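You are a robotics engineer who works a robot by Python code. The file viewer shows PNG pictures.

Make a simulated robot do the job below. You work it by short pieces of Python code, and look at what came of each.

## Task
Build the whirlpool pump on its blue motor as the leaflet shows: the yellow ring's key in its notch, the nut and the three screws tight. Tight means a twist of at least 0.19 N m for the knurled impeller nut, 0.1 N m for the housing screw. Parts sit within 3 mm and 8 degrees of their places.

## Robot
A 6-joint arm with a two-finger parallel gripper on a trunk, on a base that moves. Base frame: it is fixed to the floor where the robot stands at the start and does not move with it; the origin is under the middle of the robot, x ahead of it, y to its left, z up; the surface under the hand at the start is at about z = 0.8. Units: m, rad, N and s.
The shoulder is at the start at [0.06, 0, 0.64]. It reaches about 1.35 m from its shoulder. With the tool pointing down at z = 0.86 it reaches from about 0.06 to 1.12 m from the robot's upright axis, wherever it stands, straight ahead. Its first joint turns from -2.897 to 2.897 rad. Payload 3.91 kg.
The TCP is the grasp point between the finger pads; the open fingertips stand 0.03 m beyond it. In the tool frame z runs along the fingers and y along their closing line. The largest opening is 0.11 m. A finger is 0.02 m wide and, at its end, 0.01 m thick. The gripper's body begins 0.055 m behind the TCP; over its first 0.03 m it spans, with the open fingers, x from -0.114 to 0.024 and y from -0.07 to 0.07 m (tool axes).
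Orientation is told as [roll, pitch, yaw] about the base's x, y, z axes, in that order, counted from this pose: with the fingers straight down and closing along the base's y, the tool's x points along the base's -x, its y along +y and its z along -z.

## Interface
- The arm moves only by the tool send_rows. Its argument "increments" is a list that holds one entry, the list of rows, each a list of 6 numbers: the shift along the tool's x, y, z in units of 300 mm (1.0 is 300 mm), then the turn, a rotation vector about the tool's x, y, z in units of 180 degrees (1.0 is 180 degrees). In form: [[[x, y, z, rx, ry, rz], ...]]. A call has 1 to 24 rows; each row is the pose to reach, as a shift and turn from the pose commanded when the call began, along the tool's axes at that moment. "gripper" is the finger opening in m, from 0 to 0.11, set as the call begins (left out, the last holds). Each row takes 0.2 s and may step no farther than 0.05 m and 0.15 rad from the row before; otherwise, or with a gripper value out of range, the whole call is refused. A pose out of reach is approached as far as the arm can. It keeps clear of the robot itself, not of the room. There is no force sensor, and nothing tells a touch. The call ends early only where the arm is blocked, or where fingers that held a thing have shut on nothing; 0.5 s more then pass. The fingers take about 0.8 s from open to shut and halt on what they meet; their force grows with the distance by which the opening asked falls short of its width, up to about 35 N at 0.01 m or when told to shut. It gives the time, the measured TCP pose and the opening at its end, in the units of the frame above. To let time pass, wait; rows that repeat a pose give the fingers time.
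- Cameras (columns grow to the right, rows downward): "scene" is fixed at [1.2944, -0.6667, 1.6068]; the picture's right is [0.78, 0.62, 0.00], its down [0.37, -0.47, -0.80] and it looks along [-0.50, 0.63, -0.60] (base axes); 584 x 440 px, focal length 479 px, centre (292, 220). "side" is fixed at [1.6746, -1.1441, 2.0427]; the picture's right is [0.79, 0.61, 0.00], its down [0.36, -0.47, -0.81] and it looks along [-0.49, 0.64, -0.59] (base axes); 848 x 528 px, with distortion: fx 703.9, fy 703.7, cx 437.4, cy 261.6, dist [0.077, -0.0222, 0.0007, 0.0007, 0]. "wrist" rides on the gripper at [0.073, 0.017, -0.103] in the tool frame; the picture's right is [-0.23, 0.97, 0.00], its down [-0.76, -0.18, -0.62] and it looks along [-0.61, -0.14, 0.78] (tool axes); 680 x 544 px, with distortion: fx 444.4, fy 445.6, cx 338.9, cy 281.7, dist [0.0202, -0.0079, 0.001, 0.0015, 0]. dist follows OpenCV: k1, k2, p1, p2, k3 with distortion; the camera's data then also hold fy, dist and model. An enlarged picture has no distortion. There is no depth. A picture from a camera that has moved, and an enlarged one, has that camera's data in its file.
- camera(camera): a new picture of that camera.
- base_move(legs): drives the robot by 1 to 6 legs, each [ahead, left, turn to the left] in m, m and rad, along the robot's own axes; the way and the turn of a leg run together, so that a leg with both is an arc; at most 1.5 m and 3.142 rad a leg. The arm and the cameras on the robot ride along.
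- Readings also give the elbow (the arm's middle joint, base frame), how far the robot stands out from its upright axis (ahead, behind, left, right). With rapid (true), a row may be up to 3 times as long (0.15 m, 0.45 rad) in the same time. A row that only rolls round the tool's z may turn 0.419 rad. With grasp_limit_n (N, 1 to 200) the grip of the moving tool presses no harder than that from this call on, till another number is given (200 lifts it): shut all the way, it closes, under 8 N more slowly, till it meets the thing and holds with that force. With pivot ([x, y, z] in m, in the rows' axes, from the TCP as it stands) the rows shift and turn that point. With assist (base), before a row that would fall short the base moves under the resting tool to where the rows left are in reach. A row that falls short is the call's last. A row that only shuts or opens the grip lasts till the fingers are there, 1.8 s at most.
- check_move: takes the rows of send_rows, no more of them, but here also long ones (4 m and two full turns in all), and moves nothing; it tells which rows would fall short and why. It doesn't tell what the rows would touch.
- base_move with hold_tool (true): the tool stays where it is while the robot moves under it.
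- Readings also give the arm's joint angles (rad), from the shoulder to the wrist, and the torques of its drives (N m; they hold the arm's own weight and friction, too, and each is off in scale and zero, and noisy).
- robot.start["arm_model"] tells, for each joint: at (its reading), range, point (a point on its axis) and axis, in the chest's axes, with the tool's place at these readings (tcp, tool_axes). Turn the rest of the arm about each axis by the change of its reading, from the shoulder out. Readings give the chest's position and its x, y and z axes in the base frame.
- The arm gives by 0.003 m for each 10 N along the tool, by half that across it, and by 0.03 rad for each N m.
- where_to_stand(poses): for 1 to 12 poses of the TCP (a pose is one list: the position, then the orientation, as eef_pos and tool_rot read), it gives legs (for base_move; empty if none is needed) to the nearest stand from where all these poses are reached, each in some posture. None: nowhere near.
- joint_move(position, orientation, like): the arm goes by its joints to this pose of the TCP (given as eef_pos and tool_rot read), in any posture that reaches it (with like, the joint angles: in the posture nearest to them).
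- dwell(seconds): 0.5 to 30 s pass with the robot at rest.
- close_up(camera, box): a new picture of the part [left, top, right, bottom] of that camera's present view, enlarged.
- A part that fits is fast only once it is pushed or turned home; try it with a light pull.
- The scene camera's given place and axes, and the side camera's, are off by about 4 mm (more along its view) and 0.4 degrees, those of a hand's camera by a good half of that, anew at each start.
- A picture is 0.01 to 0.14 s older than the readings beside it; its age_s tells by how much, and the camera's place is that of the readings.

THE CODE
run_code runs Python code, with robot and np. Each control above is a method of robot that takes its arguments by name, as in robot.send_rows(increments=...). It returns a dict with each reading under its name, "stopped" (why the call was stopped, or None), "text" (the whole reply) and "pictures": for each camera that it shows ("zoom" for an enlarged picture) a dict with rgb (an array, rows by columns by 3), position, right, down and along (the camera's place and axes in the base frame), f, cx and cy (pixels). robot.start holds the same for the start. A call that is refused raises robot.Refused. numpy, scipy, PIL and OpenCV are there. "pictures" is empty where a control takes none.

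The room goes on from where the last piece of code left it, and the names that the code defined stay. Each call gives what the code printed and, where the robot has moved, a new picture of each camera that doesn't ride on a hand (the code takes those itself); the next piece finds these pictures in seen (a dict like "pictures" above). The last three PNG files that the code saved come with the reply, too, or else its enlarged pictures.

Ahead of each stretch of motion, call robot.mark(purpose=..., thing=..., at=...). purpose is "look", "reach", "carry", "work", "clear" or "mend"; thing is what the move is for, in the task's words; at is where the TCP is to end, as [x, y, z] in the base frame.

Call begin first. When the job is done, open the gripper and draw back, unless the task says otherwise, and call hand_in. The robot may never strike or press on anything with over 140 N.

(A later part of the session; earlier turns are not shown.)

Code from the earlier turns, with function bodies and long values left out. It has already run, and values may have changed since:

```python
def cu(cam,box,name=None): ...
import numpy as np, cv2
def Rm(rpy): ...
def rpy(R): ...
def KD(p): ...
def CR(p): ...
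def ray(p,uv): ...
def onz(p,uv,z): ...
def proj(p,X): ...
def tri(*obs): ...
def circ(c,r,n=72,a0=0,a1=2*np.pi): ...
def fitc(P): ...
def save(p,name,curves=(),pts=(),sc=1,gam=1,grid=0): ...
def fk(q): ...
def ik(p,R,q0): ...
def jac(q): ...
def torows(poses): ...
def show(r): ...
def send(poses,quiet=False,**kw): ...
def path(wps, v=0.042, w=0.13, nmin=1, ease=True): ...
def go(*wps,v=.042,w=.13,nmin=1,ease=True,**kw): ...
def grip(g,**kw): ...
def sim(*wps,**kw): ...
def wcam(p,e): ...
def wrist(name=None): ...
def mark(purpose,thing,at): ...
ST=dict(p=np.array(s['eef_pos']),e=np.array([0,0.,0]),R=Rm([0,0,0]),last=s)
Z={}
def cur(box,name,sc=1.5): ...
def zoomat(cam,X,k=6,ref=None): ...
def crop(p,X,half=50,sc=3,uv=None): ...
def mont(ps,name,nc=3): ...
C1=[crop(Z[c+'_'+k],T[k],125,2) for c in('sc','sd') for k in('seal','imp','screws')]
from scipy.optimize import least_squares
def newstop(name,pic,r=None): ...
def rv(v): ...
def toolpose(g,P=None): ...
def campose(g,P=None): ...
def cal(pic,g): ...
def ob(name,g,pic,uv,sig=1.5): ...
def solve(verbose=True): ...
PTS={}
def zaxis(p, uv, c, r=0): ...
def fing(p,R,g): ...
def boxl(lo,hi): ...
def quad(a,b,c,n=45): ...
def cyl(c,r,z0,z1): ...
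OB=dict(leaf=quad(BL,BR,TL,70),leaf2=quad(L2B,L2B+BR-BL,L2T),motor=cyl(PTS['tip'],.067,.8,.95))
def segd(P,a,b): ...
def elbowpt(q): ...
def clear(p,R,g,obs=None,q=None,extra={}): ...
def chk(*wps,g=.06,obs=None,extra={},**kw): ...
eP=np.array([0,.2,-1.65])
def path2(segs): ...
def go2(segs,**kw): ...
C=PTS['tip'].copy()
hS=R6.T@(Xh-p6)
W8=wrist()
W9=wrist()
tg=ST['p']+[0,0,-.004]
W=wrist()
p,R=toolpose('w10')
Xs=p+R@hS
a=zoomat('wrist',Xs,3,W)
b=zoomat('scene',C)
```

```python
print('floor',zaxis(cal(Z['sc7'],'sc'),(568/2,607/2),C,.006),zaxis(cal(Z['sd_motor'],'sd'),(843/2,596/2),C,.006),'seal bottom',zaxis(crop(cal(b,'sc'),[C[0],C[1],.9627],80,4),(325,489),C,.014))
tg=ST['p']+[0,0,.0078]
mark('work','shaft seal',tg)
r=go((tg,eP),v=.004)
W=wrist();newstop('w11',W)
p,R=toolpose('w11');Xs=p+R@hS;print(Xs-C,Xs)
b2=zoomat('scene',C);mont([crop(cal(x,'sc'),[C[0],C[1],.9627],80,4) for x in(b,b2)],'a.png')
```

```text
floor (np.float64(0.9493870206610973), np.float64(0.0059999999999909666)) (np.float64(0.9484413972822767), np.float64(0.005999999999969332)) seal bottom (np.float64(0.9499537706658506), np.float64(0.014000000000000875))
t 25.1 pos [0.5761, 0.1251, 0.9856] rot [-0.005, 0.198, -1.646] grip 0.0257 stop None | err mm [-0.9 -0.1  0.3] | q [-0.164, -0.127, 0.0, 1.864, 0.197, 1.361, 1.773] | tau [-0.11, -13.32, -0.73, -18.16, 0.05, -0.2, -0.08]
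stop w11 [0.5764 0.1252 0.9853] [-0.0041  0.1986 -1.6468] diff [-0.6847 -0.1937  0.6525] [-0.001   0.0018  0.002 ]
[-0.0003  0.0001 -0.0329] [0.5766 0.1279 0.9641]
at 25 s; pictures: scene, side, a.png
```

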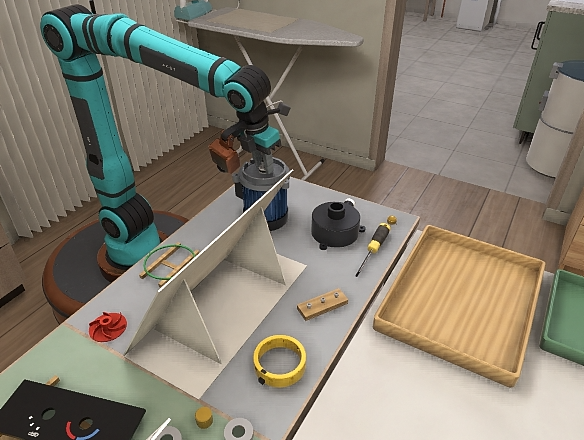

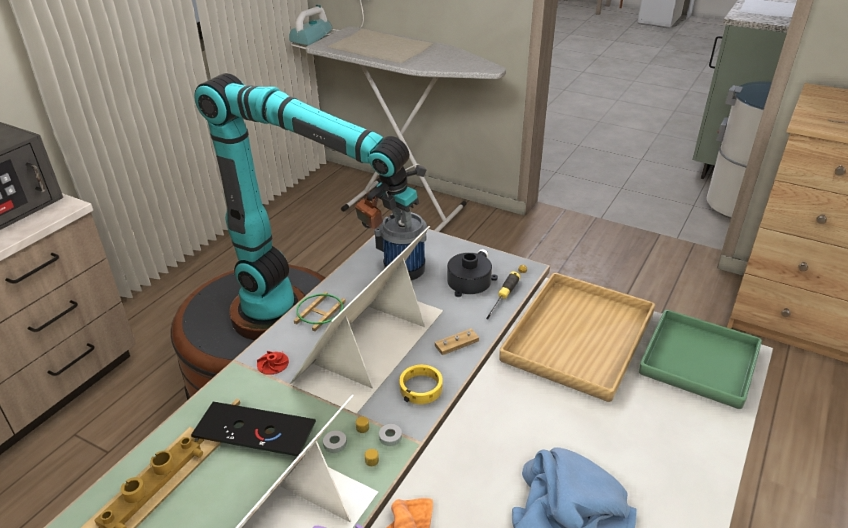

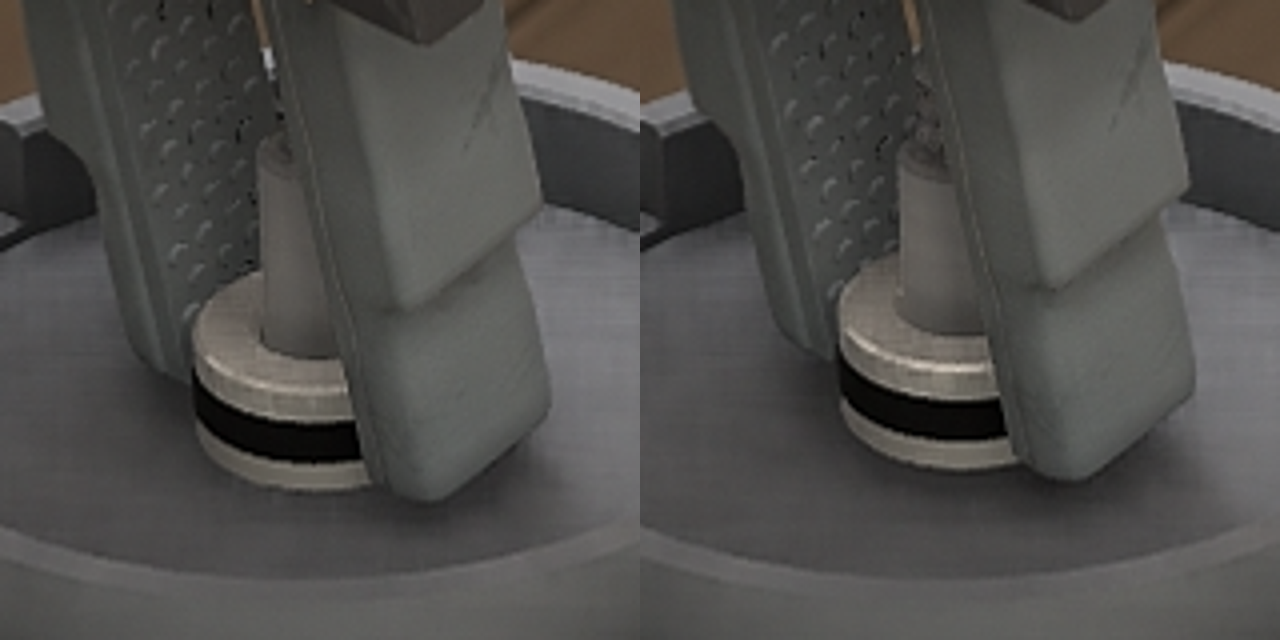

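```python
tg=ST['p']+[0,0,-.0135]
mark('work','shaft seal',tg)
r=go((tg,eP),v=.004)
W=wrist();newstop('w12',W)
p,R=toolpose('w12');Xs=p+R@hS;print(Xs-C,Xs)
b2=zoomat('scene',C);mont([crop(cal(x,'sc'),[C[0],C[1],.9627],80,4) for x in(b,b2)],'a.png')
```

```text
t 26.5 pos [0.5763, 0.1251, 0.9826] rot [-0.001, 0.206, -1.645] grip 0.0257 stop None | err mm [-0.7 -0.1 10.8] | q [-0.159, -0.126, 0.0, 1.873, 0.204, 1.349, 1.763] | tau [1.42, -1.89, -0.56, -5.93, -1.52, -0.26, -0.01]
stop w12 [0.5767 0.1245 0.9816] [-0.0002  0.2062 -1.6443] diff [-0.7447  1.1704  2.0859] [-0.0003  0.0016 -0.001 ]
[ 0.     -0.0004 -0.0366] [0.5769 0.1274 0.9604]
at 26 s; pictures: scene, side, a.png
```

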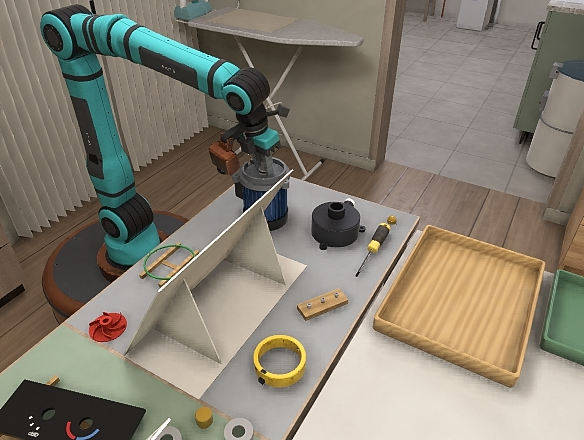

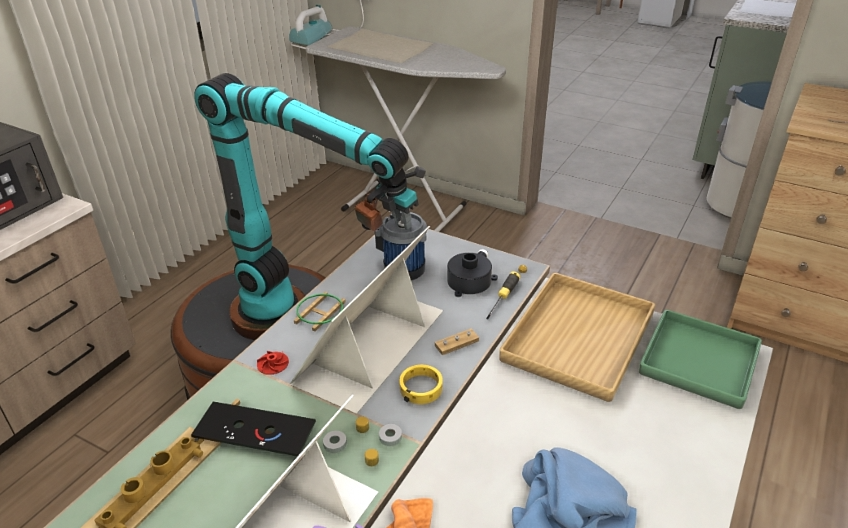

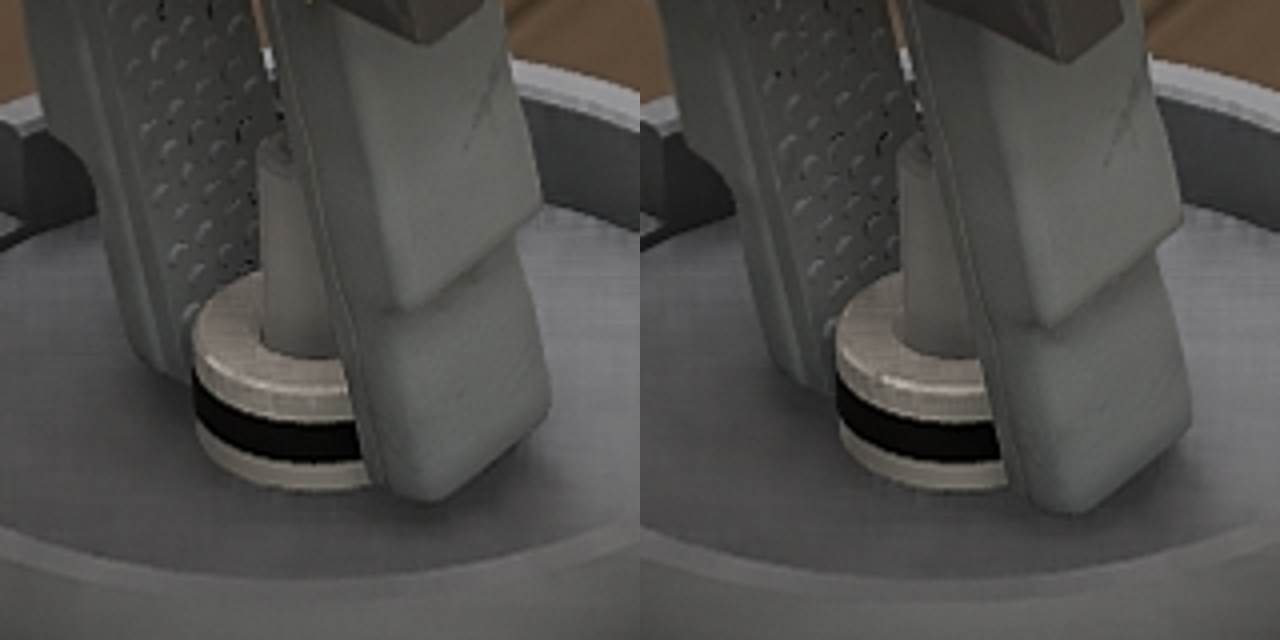

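```python
I=PTS['imp'].copy();eI=np.array([0,0,-1.5]);preI=I+[0,0,.029+.02]
b0=ST['p'].copy()
mark('clear','shaft seal',b0+[0,0,.08])
P0=[(b0+[0,0,dz],ST['R']) for dz in(.005,.009,.0105)]
keep=dict(ST);ST['p']=b0+[0,0,.0105]
wp=[(b0+[0,0,.075],eP),([.55,.04,1.07],[0,.1,-1.6]),([.535,-.2,1.02],eI),(preI+[0,0,.03],eI),(preI,eI)]
OB['shaft']=cyl(C,.006,.95,.997)
P=chk(*wp,g=.046,v=.045);ST.update(keep)
r=send(P0+P[:2],gripper=.046,quiet=True)
mark('reach','impeller',I+[0,0,.02])
r=send(P[2:]);ST['e']=eI
W=wrist('a.png');newstop('w13',W)
Z['w13']=zoomat('wrist',I,2.5,W);save(cal(Z['w13'],'w13'),'b.png',[circ(I,.012),circ(I-[0,0,.019],.039)],sc=2)
```

```text
16 rows; qmin [-0.17 -0.18  0.    1.75 -0.    1.21  0.87] qmax [0.64 0.1  0.   1.84 0.2  1.56 1.8 ] clear [(0.0167, 'f-t', 'shaft', 0), (0.0292, 'f+t', 'shaft', 1), (0.048, 'f+t', 'shaft', 2)]
t 31.9 pos [0.5644, -0.3754, 0.8693] rot [0.002, 0.002, -1.497] grip 0.046 stop None | err mm [-2.8  0.3 -1.4] | q [0.641, 0.087, 0.0, 1.845, 0.003, 1.21, 0.855] | tau [-0.6, -22.69, -0.88, -16.92, -0.25, -0.27, -0.06]
stop w13 [ 0.565  -0.3751  0.8688] [ 0.0011  0.0022 -1.4976] diff [-1.1429 -0.6102  1.0803] [-0.0003 -0.0018  0.0013]
at 32 s; pictures: scene, side, a.png, b.png
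```

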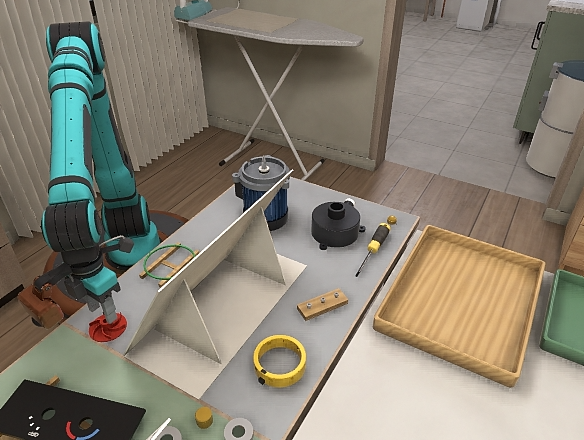

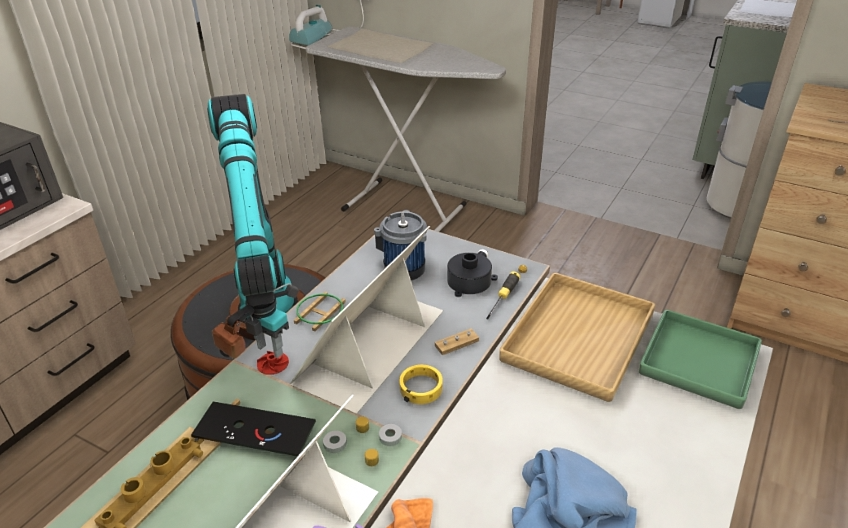

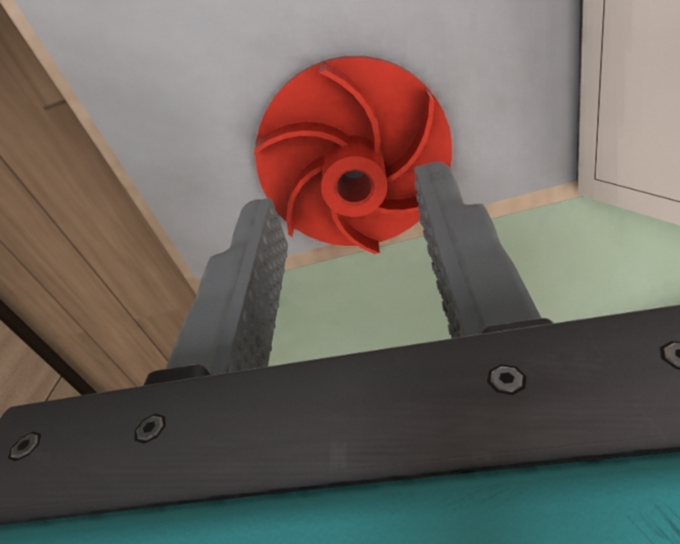

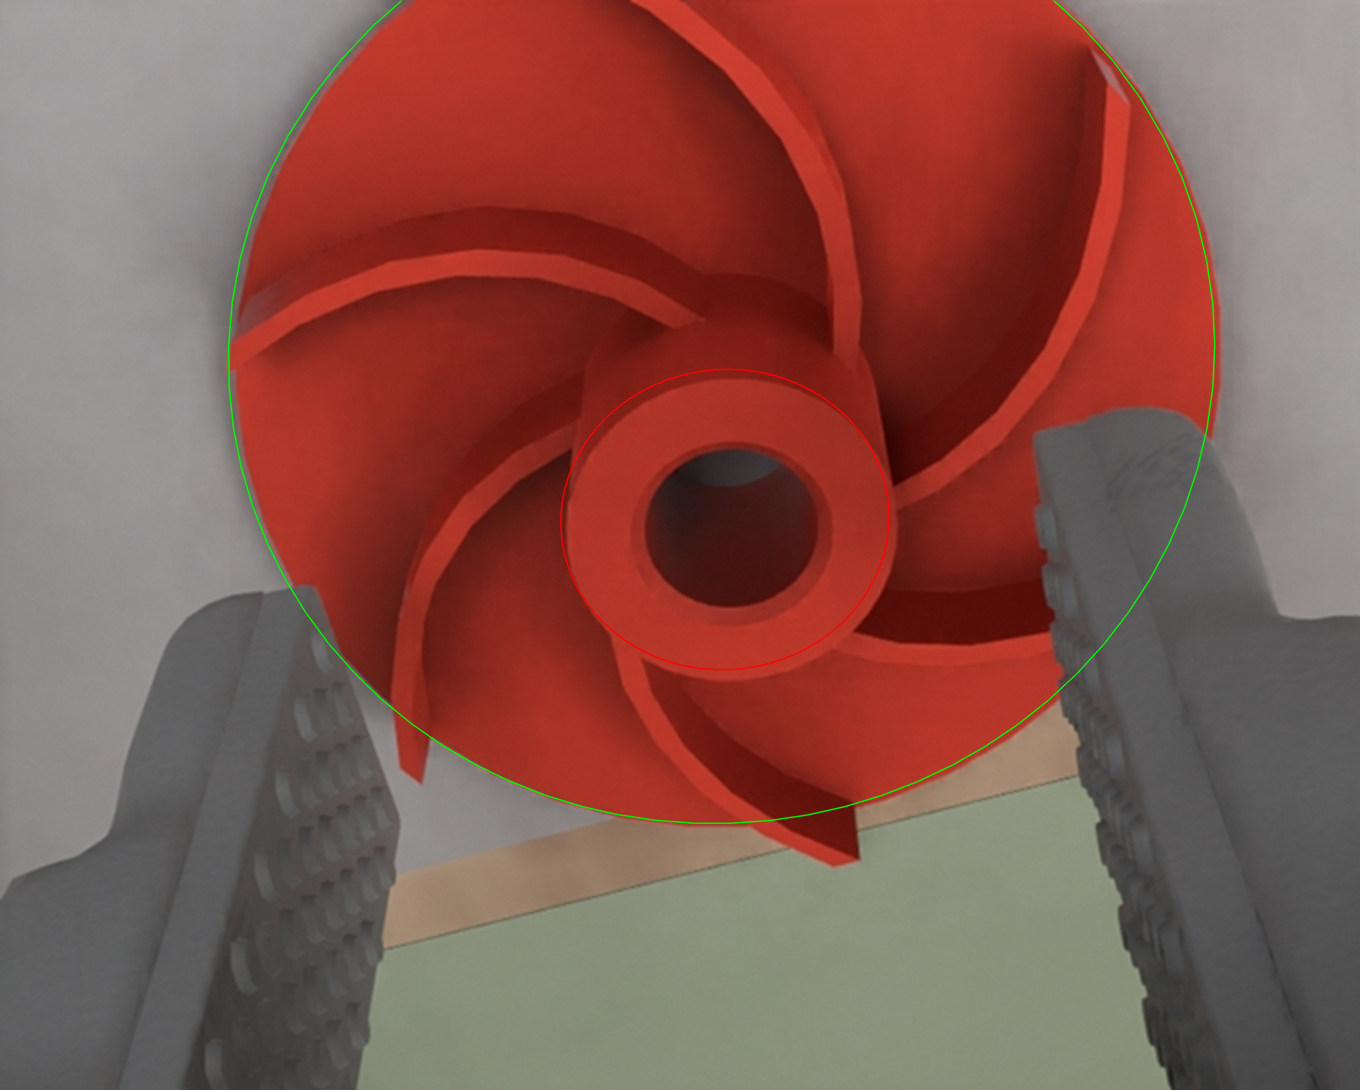

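```python
ob('imp','w13',Z['w13'],(731.5/2,533.5/2));solve(['imp','tip','vane'])
I=PTS['imp'].copy();q=cal(Z['w13'],'w13')
print([round(np.degrees(np.arctan2(*(onz(q,np.array(u)/2,PTS['vane'][2])-I)[1::-1]))%60,1) for u in[(847,862),(411,775),(232,357),(1119,95)]])
p,R=toolpose('w13');off=p-ST['p'];off[2]=-.0005;print(off)
tg=np.r_[I[:2],PTS['vane'][2]+.0015+.0297]
mark('reach','impeller',tg)
r=go((tg-off,eI),v=.014)
W=wrist('a.png');newstop('w14',W)
Z['w14']=zoomat('wrist',I,4,W);save(cal(Z['w14'],'w14'),'b.png',[circ(I,.012),circ(I,.0074)])
p,R=toolpose('w14');print(R.T@(I-p))
```

```text
rms 0.22366860133490765 []
mount [ 0.1747 -2.12    0.9448 -4.6263 -3.1462 -3.8759] +- [0.4  0.16 1.33 1.6  0.94 0.9 ]
imp [ 0.5677 -0.376   0.8223] [0.5 0.5 1.4]
tip [0.5769 0.1278 0.9971] [0.4 0.4 1.5]
vane [ 0.6034 -0.3895  0.8109] [0.6 0.6 1.7]
[np.float64(37.8), np.float64(38.1), np.float64(38.1), np.float64(37.2)]
[-0.0022  0.0007 -0.0005]
t 33.1 pos [0.5698, -0.377, 0.8423] rot [0.002, 0.002, -1.497] grip 0.046 stop None | err mm [-0.1 -0.3 -0.3] | q [0.641, 0.108, 0.0, 1.869, 0.003, 1.164, 0.857] | tau [-0.23, -23.13, -0.73, -16.78, -0.24, -0.25, -0.05]
stop w14 [ 0.57   -0.3771  0.8419] [ 0.0013  0.0028 -1.497 ] diff [-0.4658  0.2856  0.8686] [-0.0014 -0.0014  0.0001]
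[ 0.0012 -0.0023  0.0196]
at 33 s; pictures: scene, side, a.png, b.png
```

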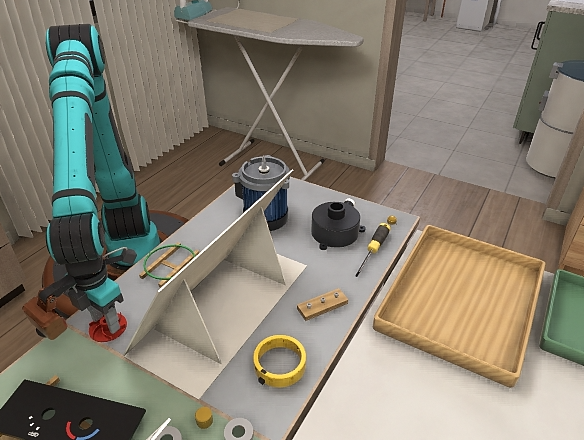

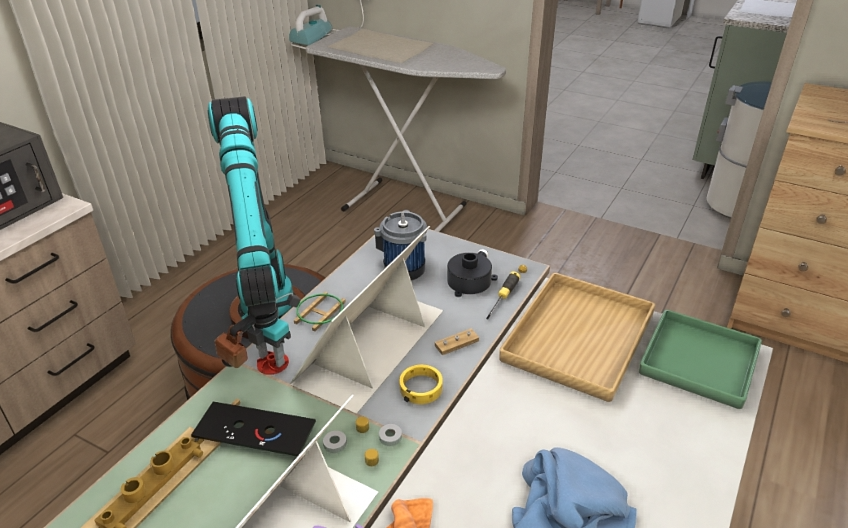

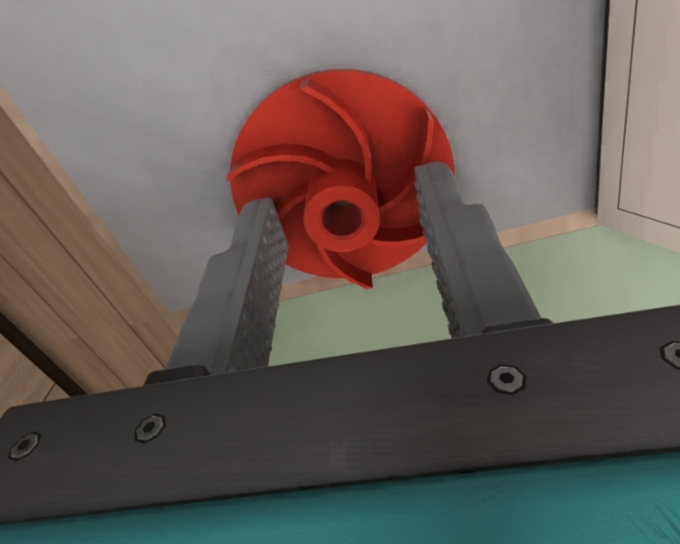

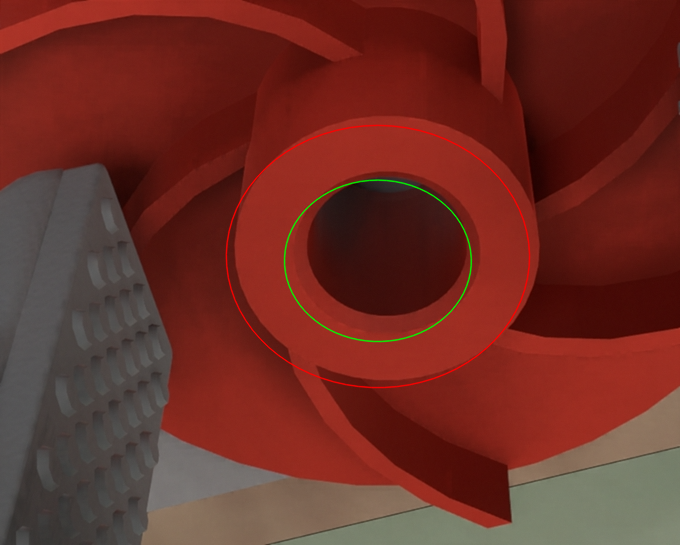

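```python
ob('imp','w14',Z['w14'],(386.5,252));solve(['imp','tip'])
OFF=np.array([-.0004,-.0004,.0005])
r=grip(0.0)
W=wrist();newstop('w15',W);Z['w15']=zoomat('wrist',I,4,W)
eP=np.array([0,0,-1.5+np.radians(113)])
pre=C+[0,0,.012+.022+.0196]
b0=ST['p'].copy()
wp=[(b0+[-.003,0,.05],eI),([.535,-.2,1.03],[0,0,-.7]),([.56,.07,1.085],[0,0,.3]),(pre-OFF,eP)]
P=chk(*wp,g=.024,extra=dict(imp=([-.04,-.04,.02],[.04,.04,.042])),v=.045,w=.145)
if .019<r['grip_width']<.025:
    mark('carry','impeller',pre)
    r=go(*wp,v=.045,w=.145)
    W=wrist('a.png');newstop('w16',W);p,R=toolpose('w16');Z['w16']=zoomat('wrist',p+R@[0,0,.0196],4,W)
    mont([Z['w15'],Z['w16']],'b.png')
    Z['sc16']=zoomat('scene',C+[0,0,.01]);save(Z['sc16'],'c.png',sc=2)
```

```text
rms 0.22846318650439132 []
mount [ 0.1733 -2.1324  1.0984 -4.5877 -3.041  -3.8712] +- [0.4  0.16 1.33 1.6  0.93 0.9 ]
imp [ 0.5679 -0.3758  0.8219] [0.4 0.5 1.4]
tip [0.5769 0.1279 0.9969] [0.4 0.4 1.5]
t 33.8 pos [0.5676, -0.3767, 0.843] rot [-0.004, 0.004, -1.496] grip 0.0225 stop None | err mm [-2.3 -0.   0.4] | q [0.639, 0.108, 0.0, 1.868, 0.002, 1.168, 0.857] | tau [-0.71, -22.21, -0.94, -16.01, -0.21, -0.06, -0.04]
stop w15 [ 0.5684 -0.3767  0.8429] [-0.0034  0.0041 -1.4963] diff [-1.6403 -0.0559  0.2613] [-0.0003  0.0012  0.0007]
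17 rows; qmin [-0.25 -0.18  0.    1.7  -0.    1.2  -0.22] qmax [ 0.64  0.1   0.    1.84 -0.    1.59  0.87] clear [(0.0111, 'imp', 'shaft', 16), (0.022, 'imp', 'shaft', 15), (0.0409, 'imp', 'shaft', 14)]
t 38.4 pos [0.5779, 0.1276, 1.0486] rot [-0.001, 0.004, 0.472] grip 0.0225 stop None | err mm [ 0.6 -0.7 -1.5] | q [-0.243, -0.108, 0.0, 1.723, -0.002, 1.529, -0.229] | tau [0.04, -14.04, -0.55, -17.69, -0.05, -0.26, -0.07]
stop w16 [0.5782 0.1277 1.0485] [-0.0009  0.0045  0.4714] diff [-0.5563 -0.1568  0.1431] [ 0.0003 -0.0009  0.0012]
at 38 s; pictures: scene, side, a.png, b.png, c.png
```

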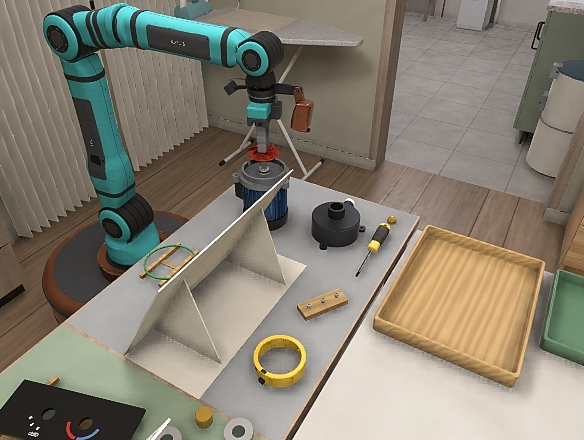

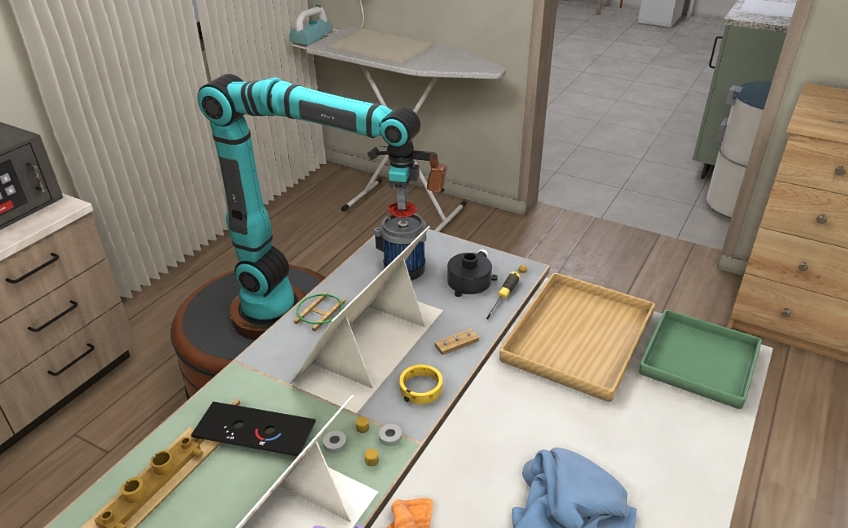

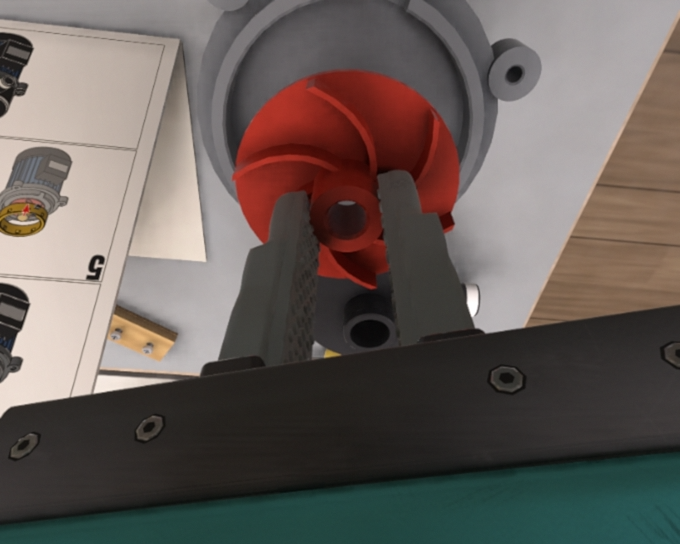

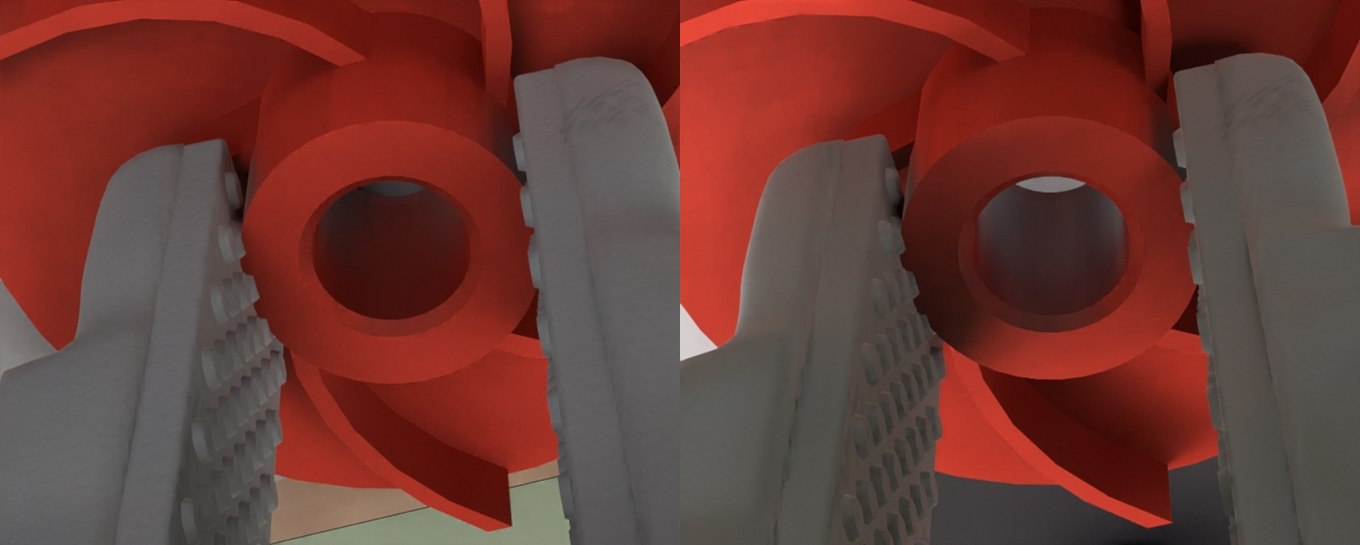

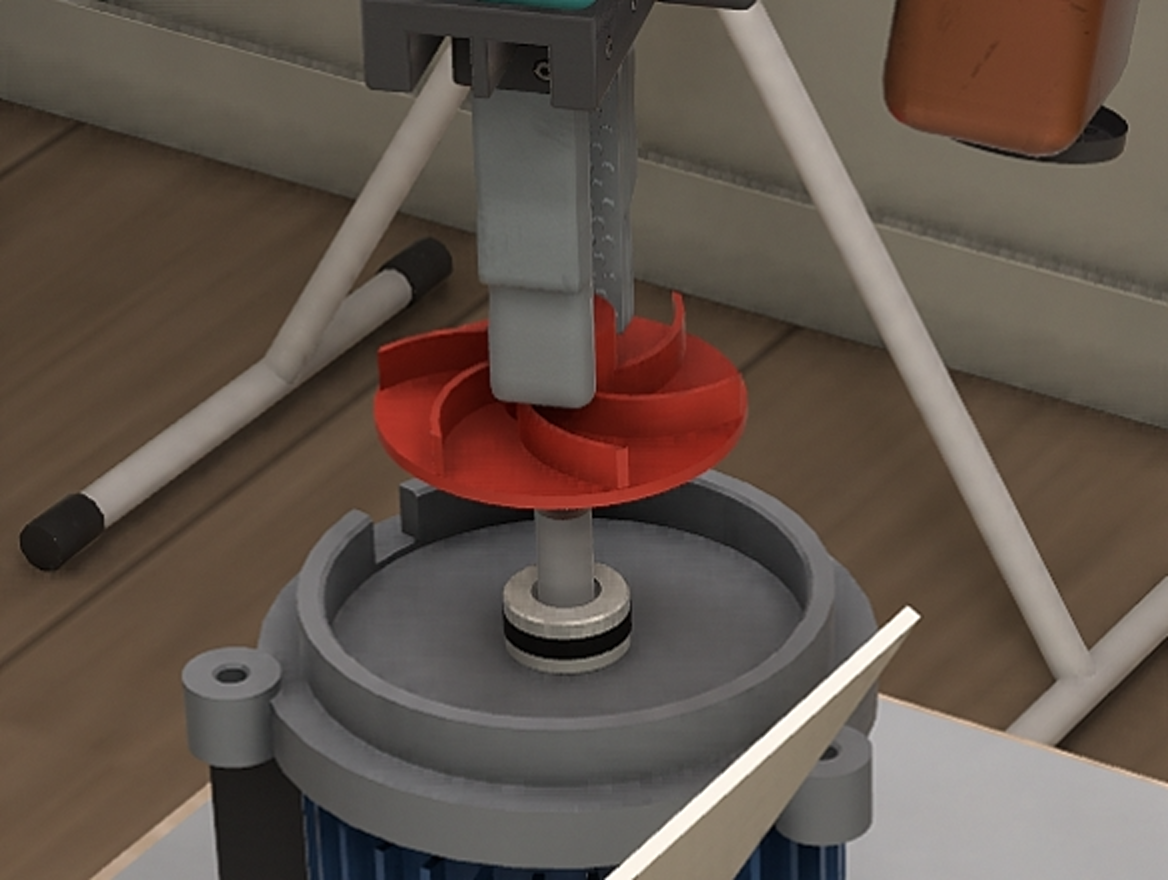

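```python
from scipy.ndimage import map_coordinates, gaussian_filter
def fitedge(pic,c,r,w=.002,Rp=np.eye(3),a0=0,a1=360,n=90,sign=0,fixr=False,it=2):
    # fits a circle in the plane through c (axes Rp) to the strongest radial edges
    im=gaussian_filter(np.log(pic['rgb'].astype(float)+12),(1,1,0));H,Wd=im.shape[:2];c=np.array(c,float)
    for k in range(it):
        t=np.radians(np.linspace(a0,a1,n));rr=r+np.linspace(-w,w,61)
        L=np.stack([np.outer(np.cos(t),rr),np.outer(np.sin(t),rr),np.zeros((n,61))],-1)
        u=proj(pic,c+L.reshape(-1,3)@Rp.T).reshape(n,61,2)-.5
        v=np.stack([map_coordinates(im[...,j],[u[...,1],u[...,0]],order=1,mode='nearest') for j in range(3)],-1)
        g=np.gradient(v,axis=1);g=np.linalg.norm(g,axis=2) if sign==0 else sign*g.sum(2)
        j=g.argmax(1);ok=(u[...,0].min(1)>1)&(u[...,0].max(1)<Wd-2)&(u[...,1].min(1)>1)&(u[...,1].max(1)<H-2)
        Q=L[np.arange(n),j][ok][:,:2];rng=np.random.default_rng(0);best=None
        for _ in range(300):
            cc,r2,_e=fitc(Q[rng.choice(len(Q),3,replace=False)])
            if abs(r2-r)>(.0004 if fixr else w):continue
            inl=np.abs(np.linalg.norm(Q-cc,axis=1)-r2)<max(.00012,w/15)
            if best is None or inl.sum()>best.sum():best=inl
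        cc,r2,e=fitc(Q[best])
        if fixr: cc=least_squares(lambda x:np.linalg.norm(Q[best]-x,axis=1)-r,cc).x;r2=r
        c=c+Rp@np.r_[cc,0];r=r2;w=w/2
    return c,r,int(best.sum())
print('lug r',fitedge(cal(Z['w7B'],'w7'),PTS['lugB'],.0105),PTS['lugB'],fitedge(cal(Z['w7C'],'w7'),PTS['lugC'],.0105),PTS['lugC'])
print('hole',fitedge(cal(Z['w7B'],'w7'),PTS['lugB']-[0,0,.0007],.0033,.0005))
def autoob(name,g,W,r,k=6,w=.002,pic=None,**kw):
    z=pic or zoomat('wrist',PTS[name],k,cal(W,g));q=cal(z,g);c,rr,n=fitedge(q,PTS[name],r,w,**kw)
    print(name,g,'shift mm',((c-PTS[name])*1000).round(2),'r',round(rr*1000,2),'n',n)
    if n>25: ob(name,g,z,proj(q,c)[0])
    return z
autoob('lugC','w16',W,.0105)
solve(['tip'])
hI,rr,n=fitedge(cal(Z['w16'],'tool'),[.001,0,.020],.012);print(hI,rr,n)
p,R=toolpose('w16');print('top',p+R@hI-PTS['tip'],'bottom',p+R@(hI+[0,0,.022])-PTS['tip'],p-ST['p'],rpy(R))
```

```text
lug r (array([0.65 , 0.125, 0.952]), np.float64(0.010548179498361747), 88) [0.6501 0.125  0.952 ] (array([0.5373, 0.1895, 0.952 ]), np.float64(0.010541314741911728), 88) [0.5373 0.1895 0.952 ]
hole (array([0.65  , 0.125 , 0.9513]), np.float64(0.003252061873766923), 88)
lugC w16 shift mm [-0.47 -0.45  0.  ] r 10.52 n 85
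rms 0.23184961012039373 []
mount [ 0.1256 -2.1427  0.9964 -4.5871 -3.0272 -3.9709] +- [0.4  0.16 1.31 1.59 0.93 0.89]
tip [0.5769 0.1278 0.9969] [0.3 0.4 1.5]
[0.0012 0.0001 0.02  ] 0.012021092471345942 62
top [ 0.0003 -0.0005  0.0317] bottom [ 0.0002 -0.0005  0.0097] [ 0.0011 -0.0004 -0.0015] [-0.0008  0.0042  0.4712]
at 38 s; pictures: 136_zoom.png
```

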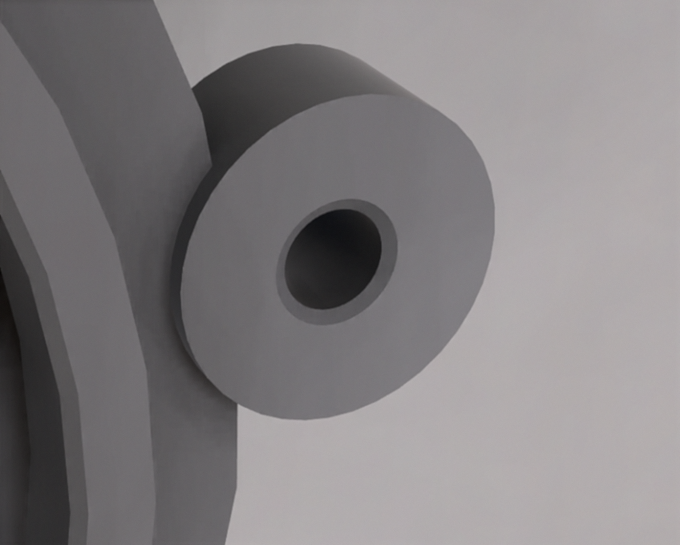

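```python
C=PTS['tip'].copy()
tg=np.array([.5778,.1285,.9835+.02-.003])
mark('carry','impeller',tg)
r=go(([tg[0],tg[1],1.035],eP),(tg,eP),v=.007)
W=wrist();newstop('w17',W);p,R=toolpose('w17');print(p+R@hI)
Z['w17']=zoomat('wrist',p+R@[0,0,.0196],4,W);Z['sc17']=zoomat('scene',C)
mont([Z['w17'],crop(cal(Z['sc17'],'sc'),C-[0,0,.02],140,2)],'a.png')
```

```text
t 40.5 pos [0.5758, 0.1277, 1.0063] rot [-0.007, 0.0, 0.471] grip 0.0225 stop None | err mm [-2.  -0.8  5.8] | q [-0.246, -0.11, 0.0, 1.805, -0.005, 1.445, -0.225] | tau [-0.48, -9.02, -0.79, -10.93, 0.21, 0.1, -0.11]
stop w17 [0.5765 0.1283 1.0063] [-0.0048 -0.0005  0.4713] diff [-1.3714 -1.1342  0.0792] [-0.0044 -0.0011 -0.0006]
[0.5754 0.1277 0.9863]
at 41 s; pictures: scene, side, a.png
```

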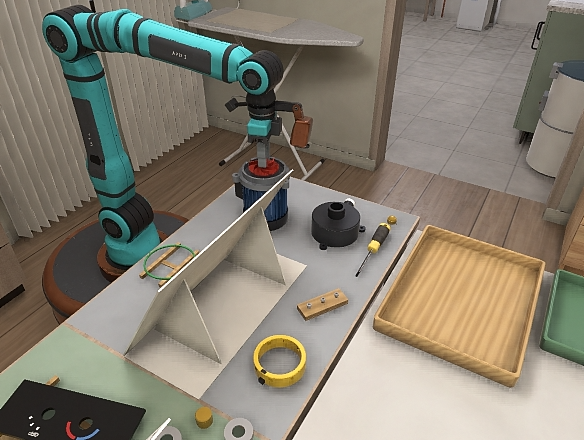

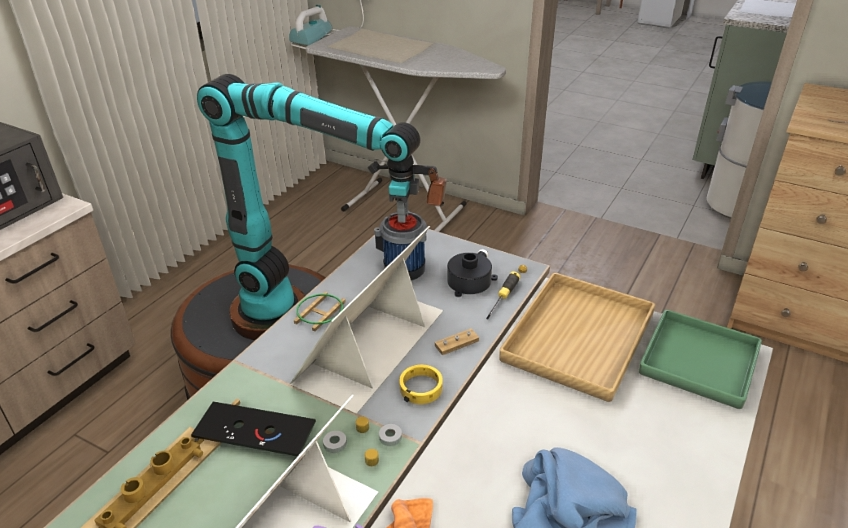

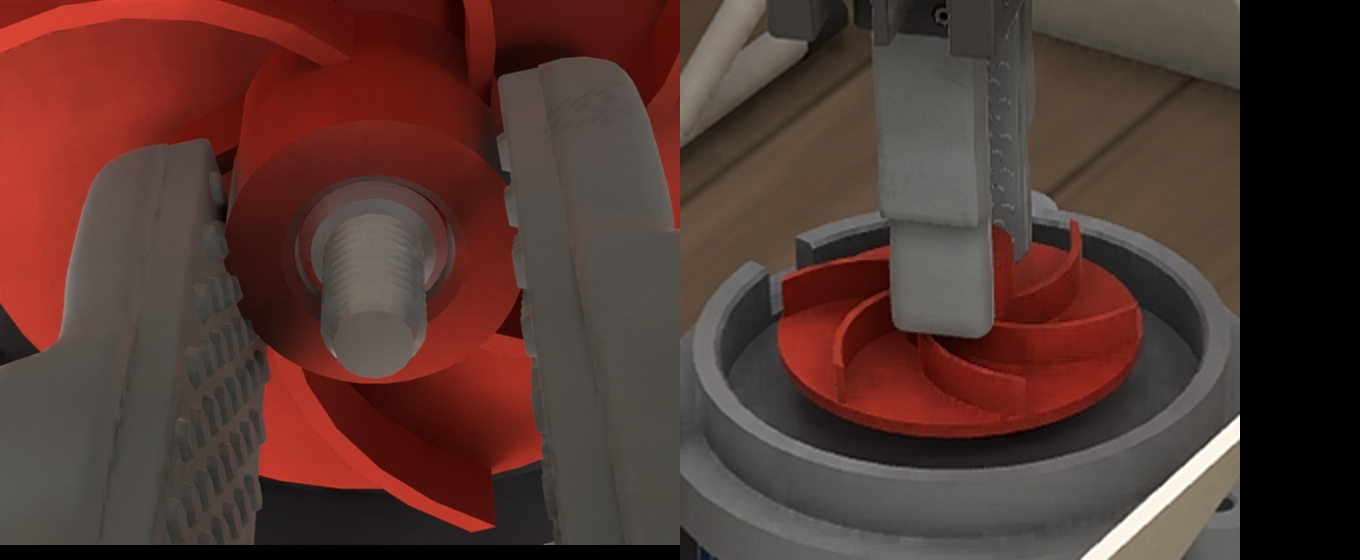

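```python
ob('tip','w17',Z['w17'],(373.5,344));autoob('lugC','w17',W,.0105);solve(['tip'])
p,R=toolpose('w17');h2=fitedge(cal(Z['w17'],'tool'),hI,.012);print(h2,p+R@h2[0])
q=crop(cal(Z['sc17'],'sc'),C-[0,0,.02],140,2)
print('disc bottom now',zaxis(q,(290,438),C,.039),'on table',zaxis(cal(C1[1],'sc'),(215,480),PTS['imp'],.039),zaxis(cal(C1[4],'sd'),(265,470),PTS['imp'],.039))
print('seal top',zaxis(cal(Z['sc16'],'sc'),(566/2,592/2),C))
N=np.array([.8535,.33,.812])
cs=[crop(cal(zoomat(c,N),g),N,45,6) for c,g in(('scene','sc'),('side','sd'))]+[crop(cal(Z['w0_hous'],'w0'),N,45,6)]
mont(cs,'a.png')
```

```text
lugC w17 shift mm [-0.45  0.43  0.  ] r 10.6 n 86
rms 0.2335138035864006 []
mount [ 0.0583 -2.1576  1.078  -4.6308 -3.0664 -4.1532] +- [0.39 0.16 1.31 1.55 0.93 0.88]
tip [0.5767 0.1277 0.9969] [0.3 0.3 1.4]
(array([0.0012, 0.0001, 0.02  ]), np.float64(0.012022697018373458), 62) [0.5759 0.1276 0.986 ]
disc bottom now (np.float64(0.9616753160656567), np.float64(0.039000000000001346)) on table (np.float64(0.7993227192291948), np.float64(0.03899999999999971)) (np.float64(0.7990784574465915), np.float64(0.03900000000000207))
seal top (np.float64(0.9615459317950799), np.float64(0.0002139309411855418))
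at 41 s; pictures: a.png
```

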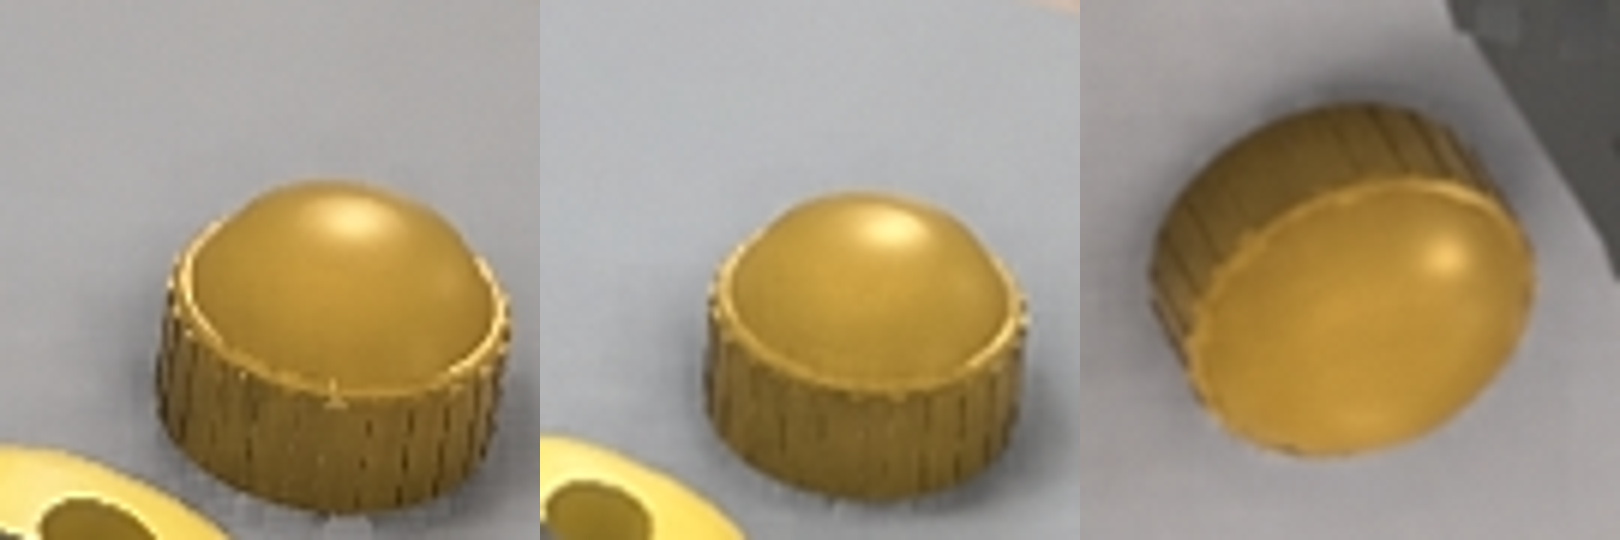

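```python
N,e_=tri((cs[0],(342,292)),(cs[1],(328,293)),(cs[2],(285,315)));print(N,e_,zaxis(cs[0],(168,300),N),zaxis(cs[0],(330,512),N,.0135))
PTS['nut']=N
OB['hous']=np.vstack([cyl(PTS['inlet'],.064,.8,.86),cyl(PTS['inlet'],.023,.86,.885)])
eN=np.array([0,0,1.7]);preN=np.r_[N[:2],.8+.0297+.035]
b0=ST['p'].copy()
mark('clear','impeller',b0+[0,0,.06])
P0=[(b0+[0,0,dz],ST['R']) for dz in(.003,.005,.0055)]
keep=dict(ST);ST['p']=P0[-1][0]
wp=[(b0+[0,0.002,.055],eP),([.70,.28,1.03],[0,0,1.1]),(preN+[-.005,0,.04],eN),(preN,eN)]
P=chk(*wp,g=.046,v=.045,w=.145);ST.update(keep)
r=send(P0+P[:2],gripper=.046,quiet=True)
mark('reach','knurled impeller nut',preN-[0,0,.033])
r=send(P[2:]);ST['e']=eN
W=wrist('a.png');newstop('w18',W)
Z['w18']=zoomat('wrist',N,4,W);save(cal(Z['w18'],'w18'),'b.png',[circ(N,.013),circ([N[0],N[1],.7995],.013)])
```

```text
[0.8585 0.3316 0.8112] [0.00015783341419892068, 0.0001224748838134707, 6.262570392810598e-05] (np.float64(0.8079995868656034), np.float64(0.012573910620227113)) (np.float64(0.8003669765509994), np.float64(0.013499999999991005))
13 rows; qmin [-0.41 -0.1   0.    1.24 -0.    1.36 -1.31] qmax [-0.24  0.49  0.    1.76 -0.    1.53 -0.23] clear [(0.0168, 'f-t', 'shaft', 0), (0.0283, 'f-t', 'shaft', 1), (0.0498, 'f-t', 'shaft', 2)]
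t 44.9 pos [0.8576, 0.3324, 0.8649] rot [0.004, 0.001, 1.7] grip 0.0464 stop None | err mm [-0.9  0.8  0.2] | q [-0.394, 0.48, 0.0, 1.302, 0.0, 1.358, -1.306] | tau [-0.08, -39.74, -0.74, -17.85, 0.01, -0.21, -0.06]
stop w18 [0.8579 0.3319 0.8648] [0.0042 0.0015 1.7001] diff [-0.5256  1.0702  0.212 ] [ 0.0009 -0.0002 -0.0002]
at 45 s; pictures: scene, side, a.png, b.png
```

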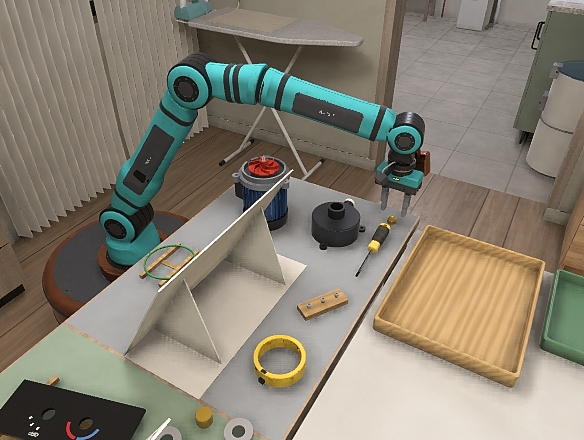

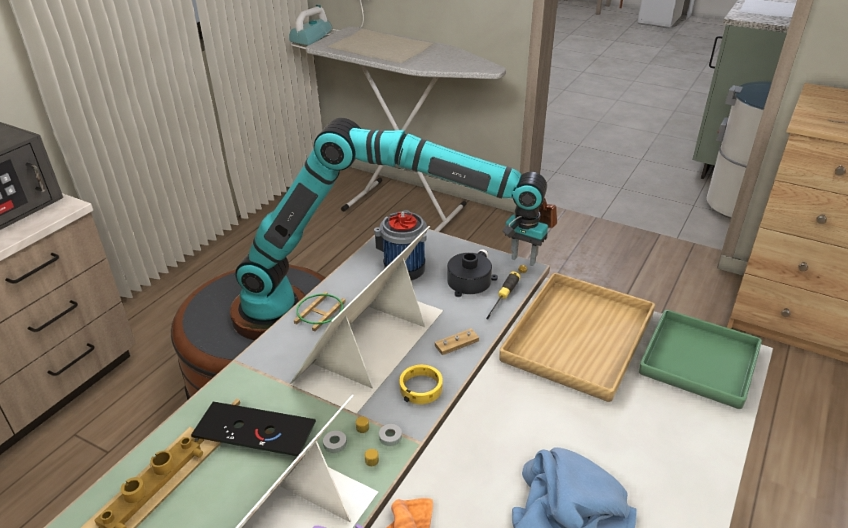

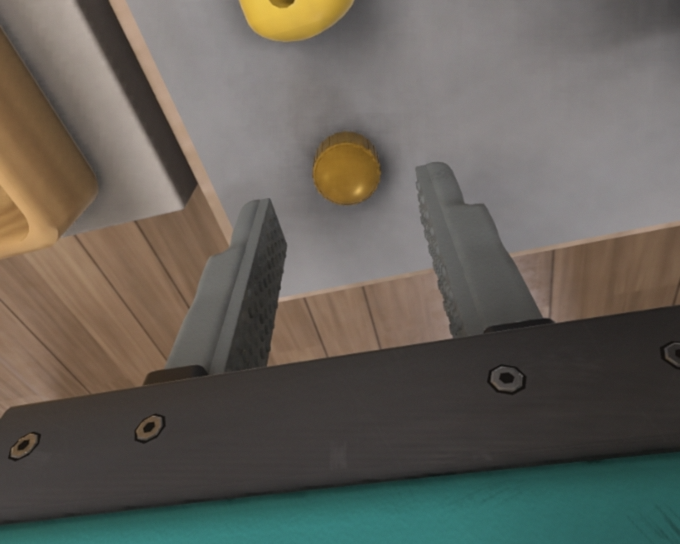

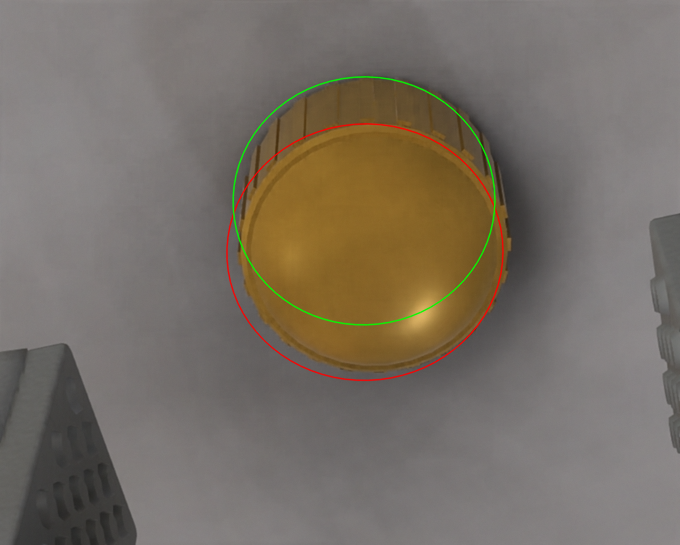

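```python
ob('nut','sc',cs[0],(342,292),8);ob('nut','sd',cs[1],(328,293),8);ob('nut','w0',cs[2],(285,315),8);ob('nut','w18',Z['w18'],(375,250),2)
solve(['nut']);N=PTS['nut'].copy();p,R=toolpose('w18');print(p-ST['p'])
tg=np.r_[N[:2],.7995+.0015+.0297]
mark('reach','knurled impeller nut',tg)
r=go((tg-[-.0002,0,0],eN),v=.014)
W=wrist();newstop('w19',W)
Z['w19']=zoomat('wrist',N,4,W);save(cal(Z['w19'],'w19'),'b.png',[circ(N,.0125),circ([N[0],N[1],.7995],.0125)])
p,R=toolpose('w19');print(R.T@(N-p))
```

```text
rms 0.234599851337739 []
mount [ 0.0295 -2.1619  1.0973 -4.5667 -3.163  -4.3091] +- [0.39 0.16 1.3  1.52 0.91 0.85]
nut [0.8579 0.331  0.8113] [0.4 0.7 1.6]
[-0.0003  0.0005  0.0002]
t 46.2 pos [0.8571, 0.3318, 0.8308] rot [0.002, 0.001, 1.7] grip 0.0464 stop None | err mm [-1.   0.8  0.1] | q [-0.394, 0.487, 0.0, 1.353, 0.0, 1.3, -1.306] | tau [-0.64, -39.77, -0.89, -17.18, -0.06, -0.22, -0.05]
stop w19 [0.8576 0.3312 0.8308] [0.002  0.0007 1.6992] diff [-1.0852  1.1897  0.0566] [-0.0007 -0.      0.0017]
[ 0.0002 -0.0003  0.0195]
at 46 s; pictures: scene, side, b.png
```

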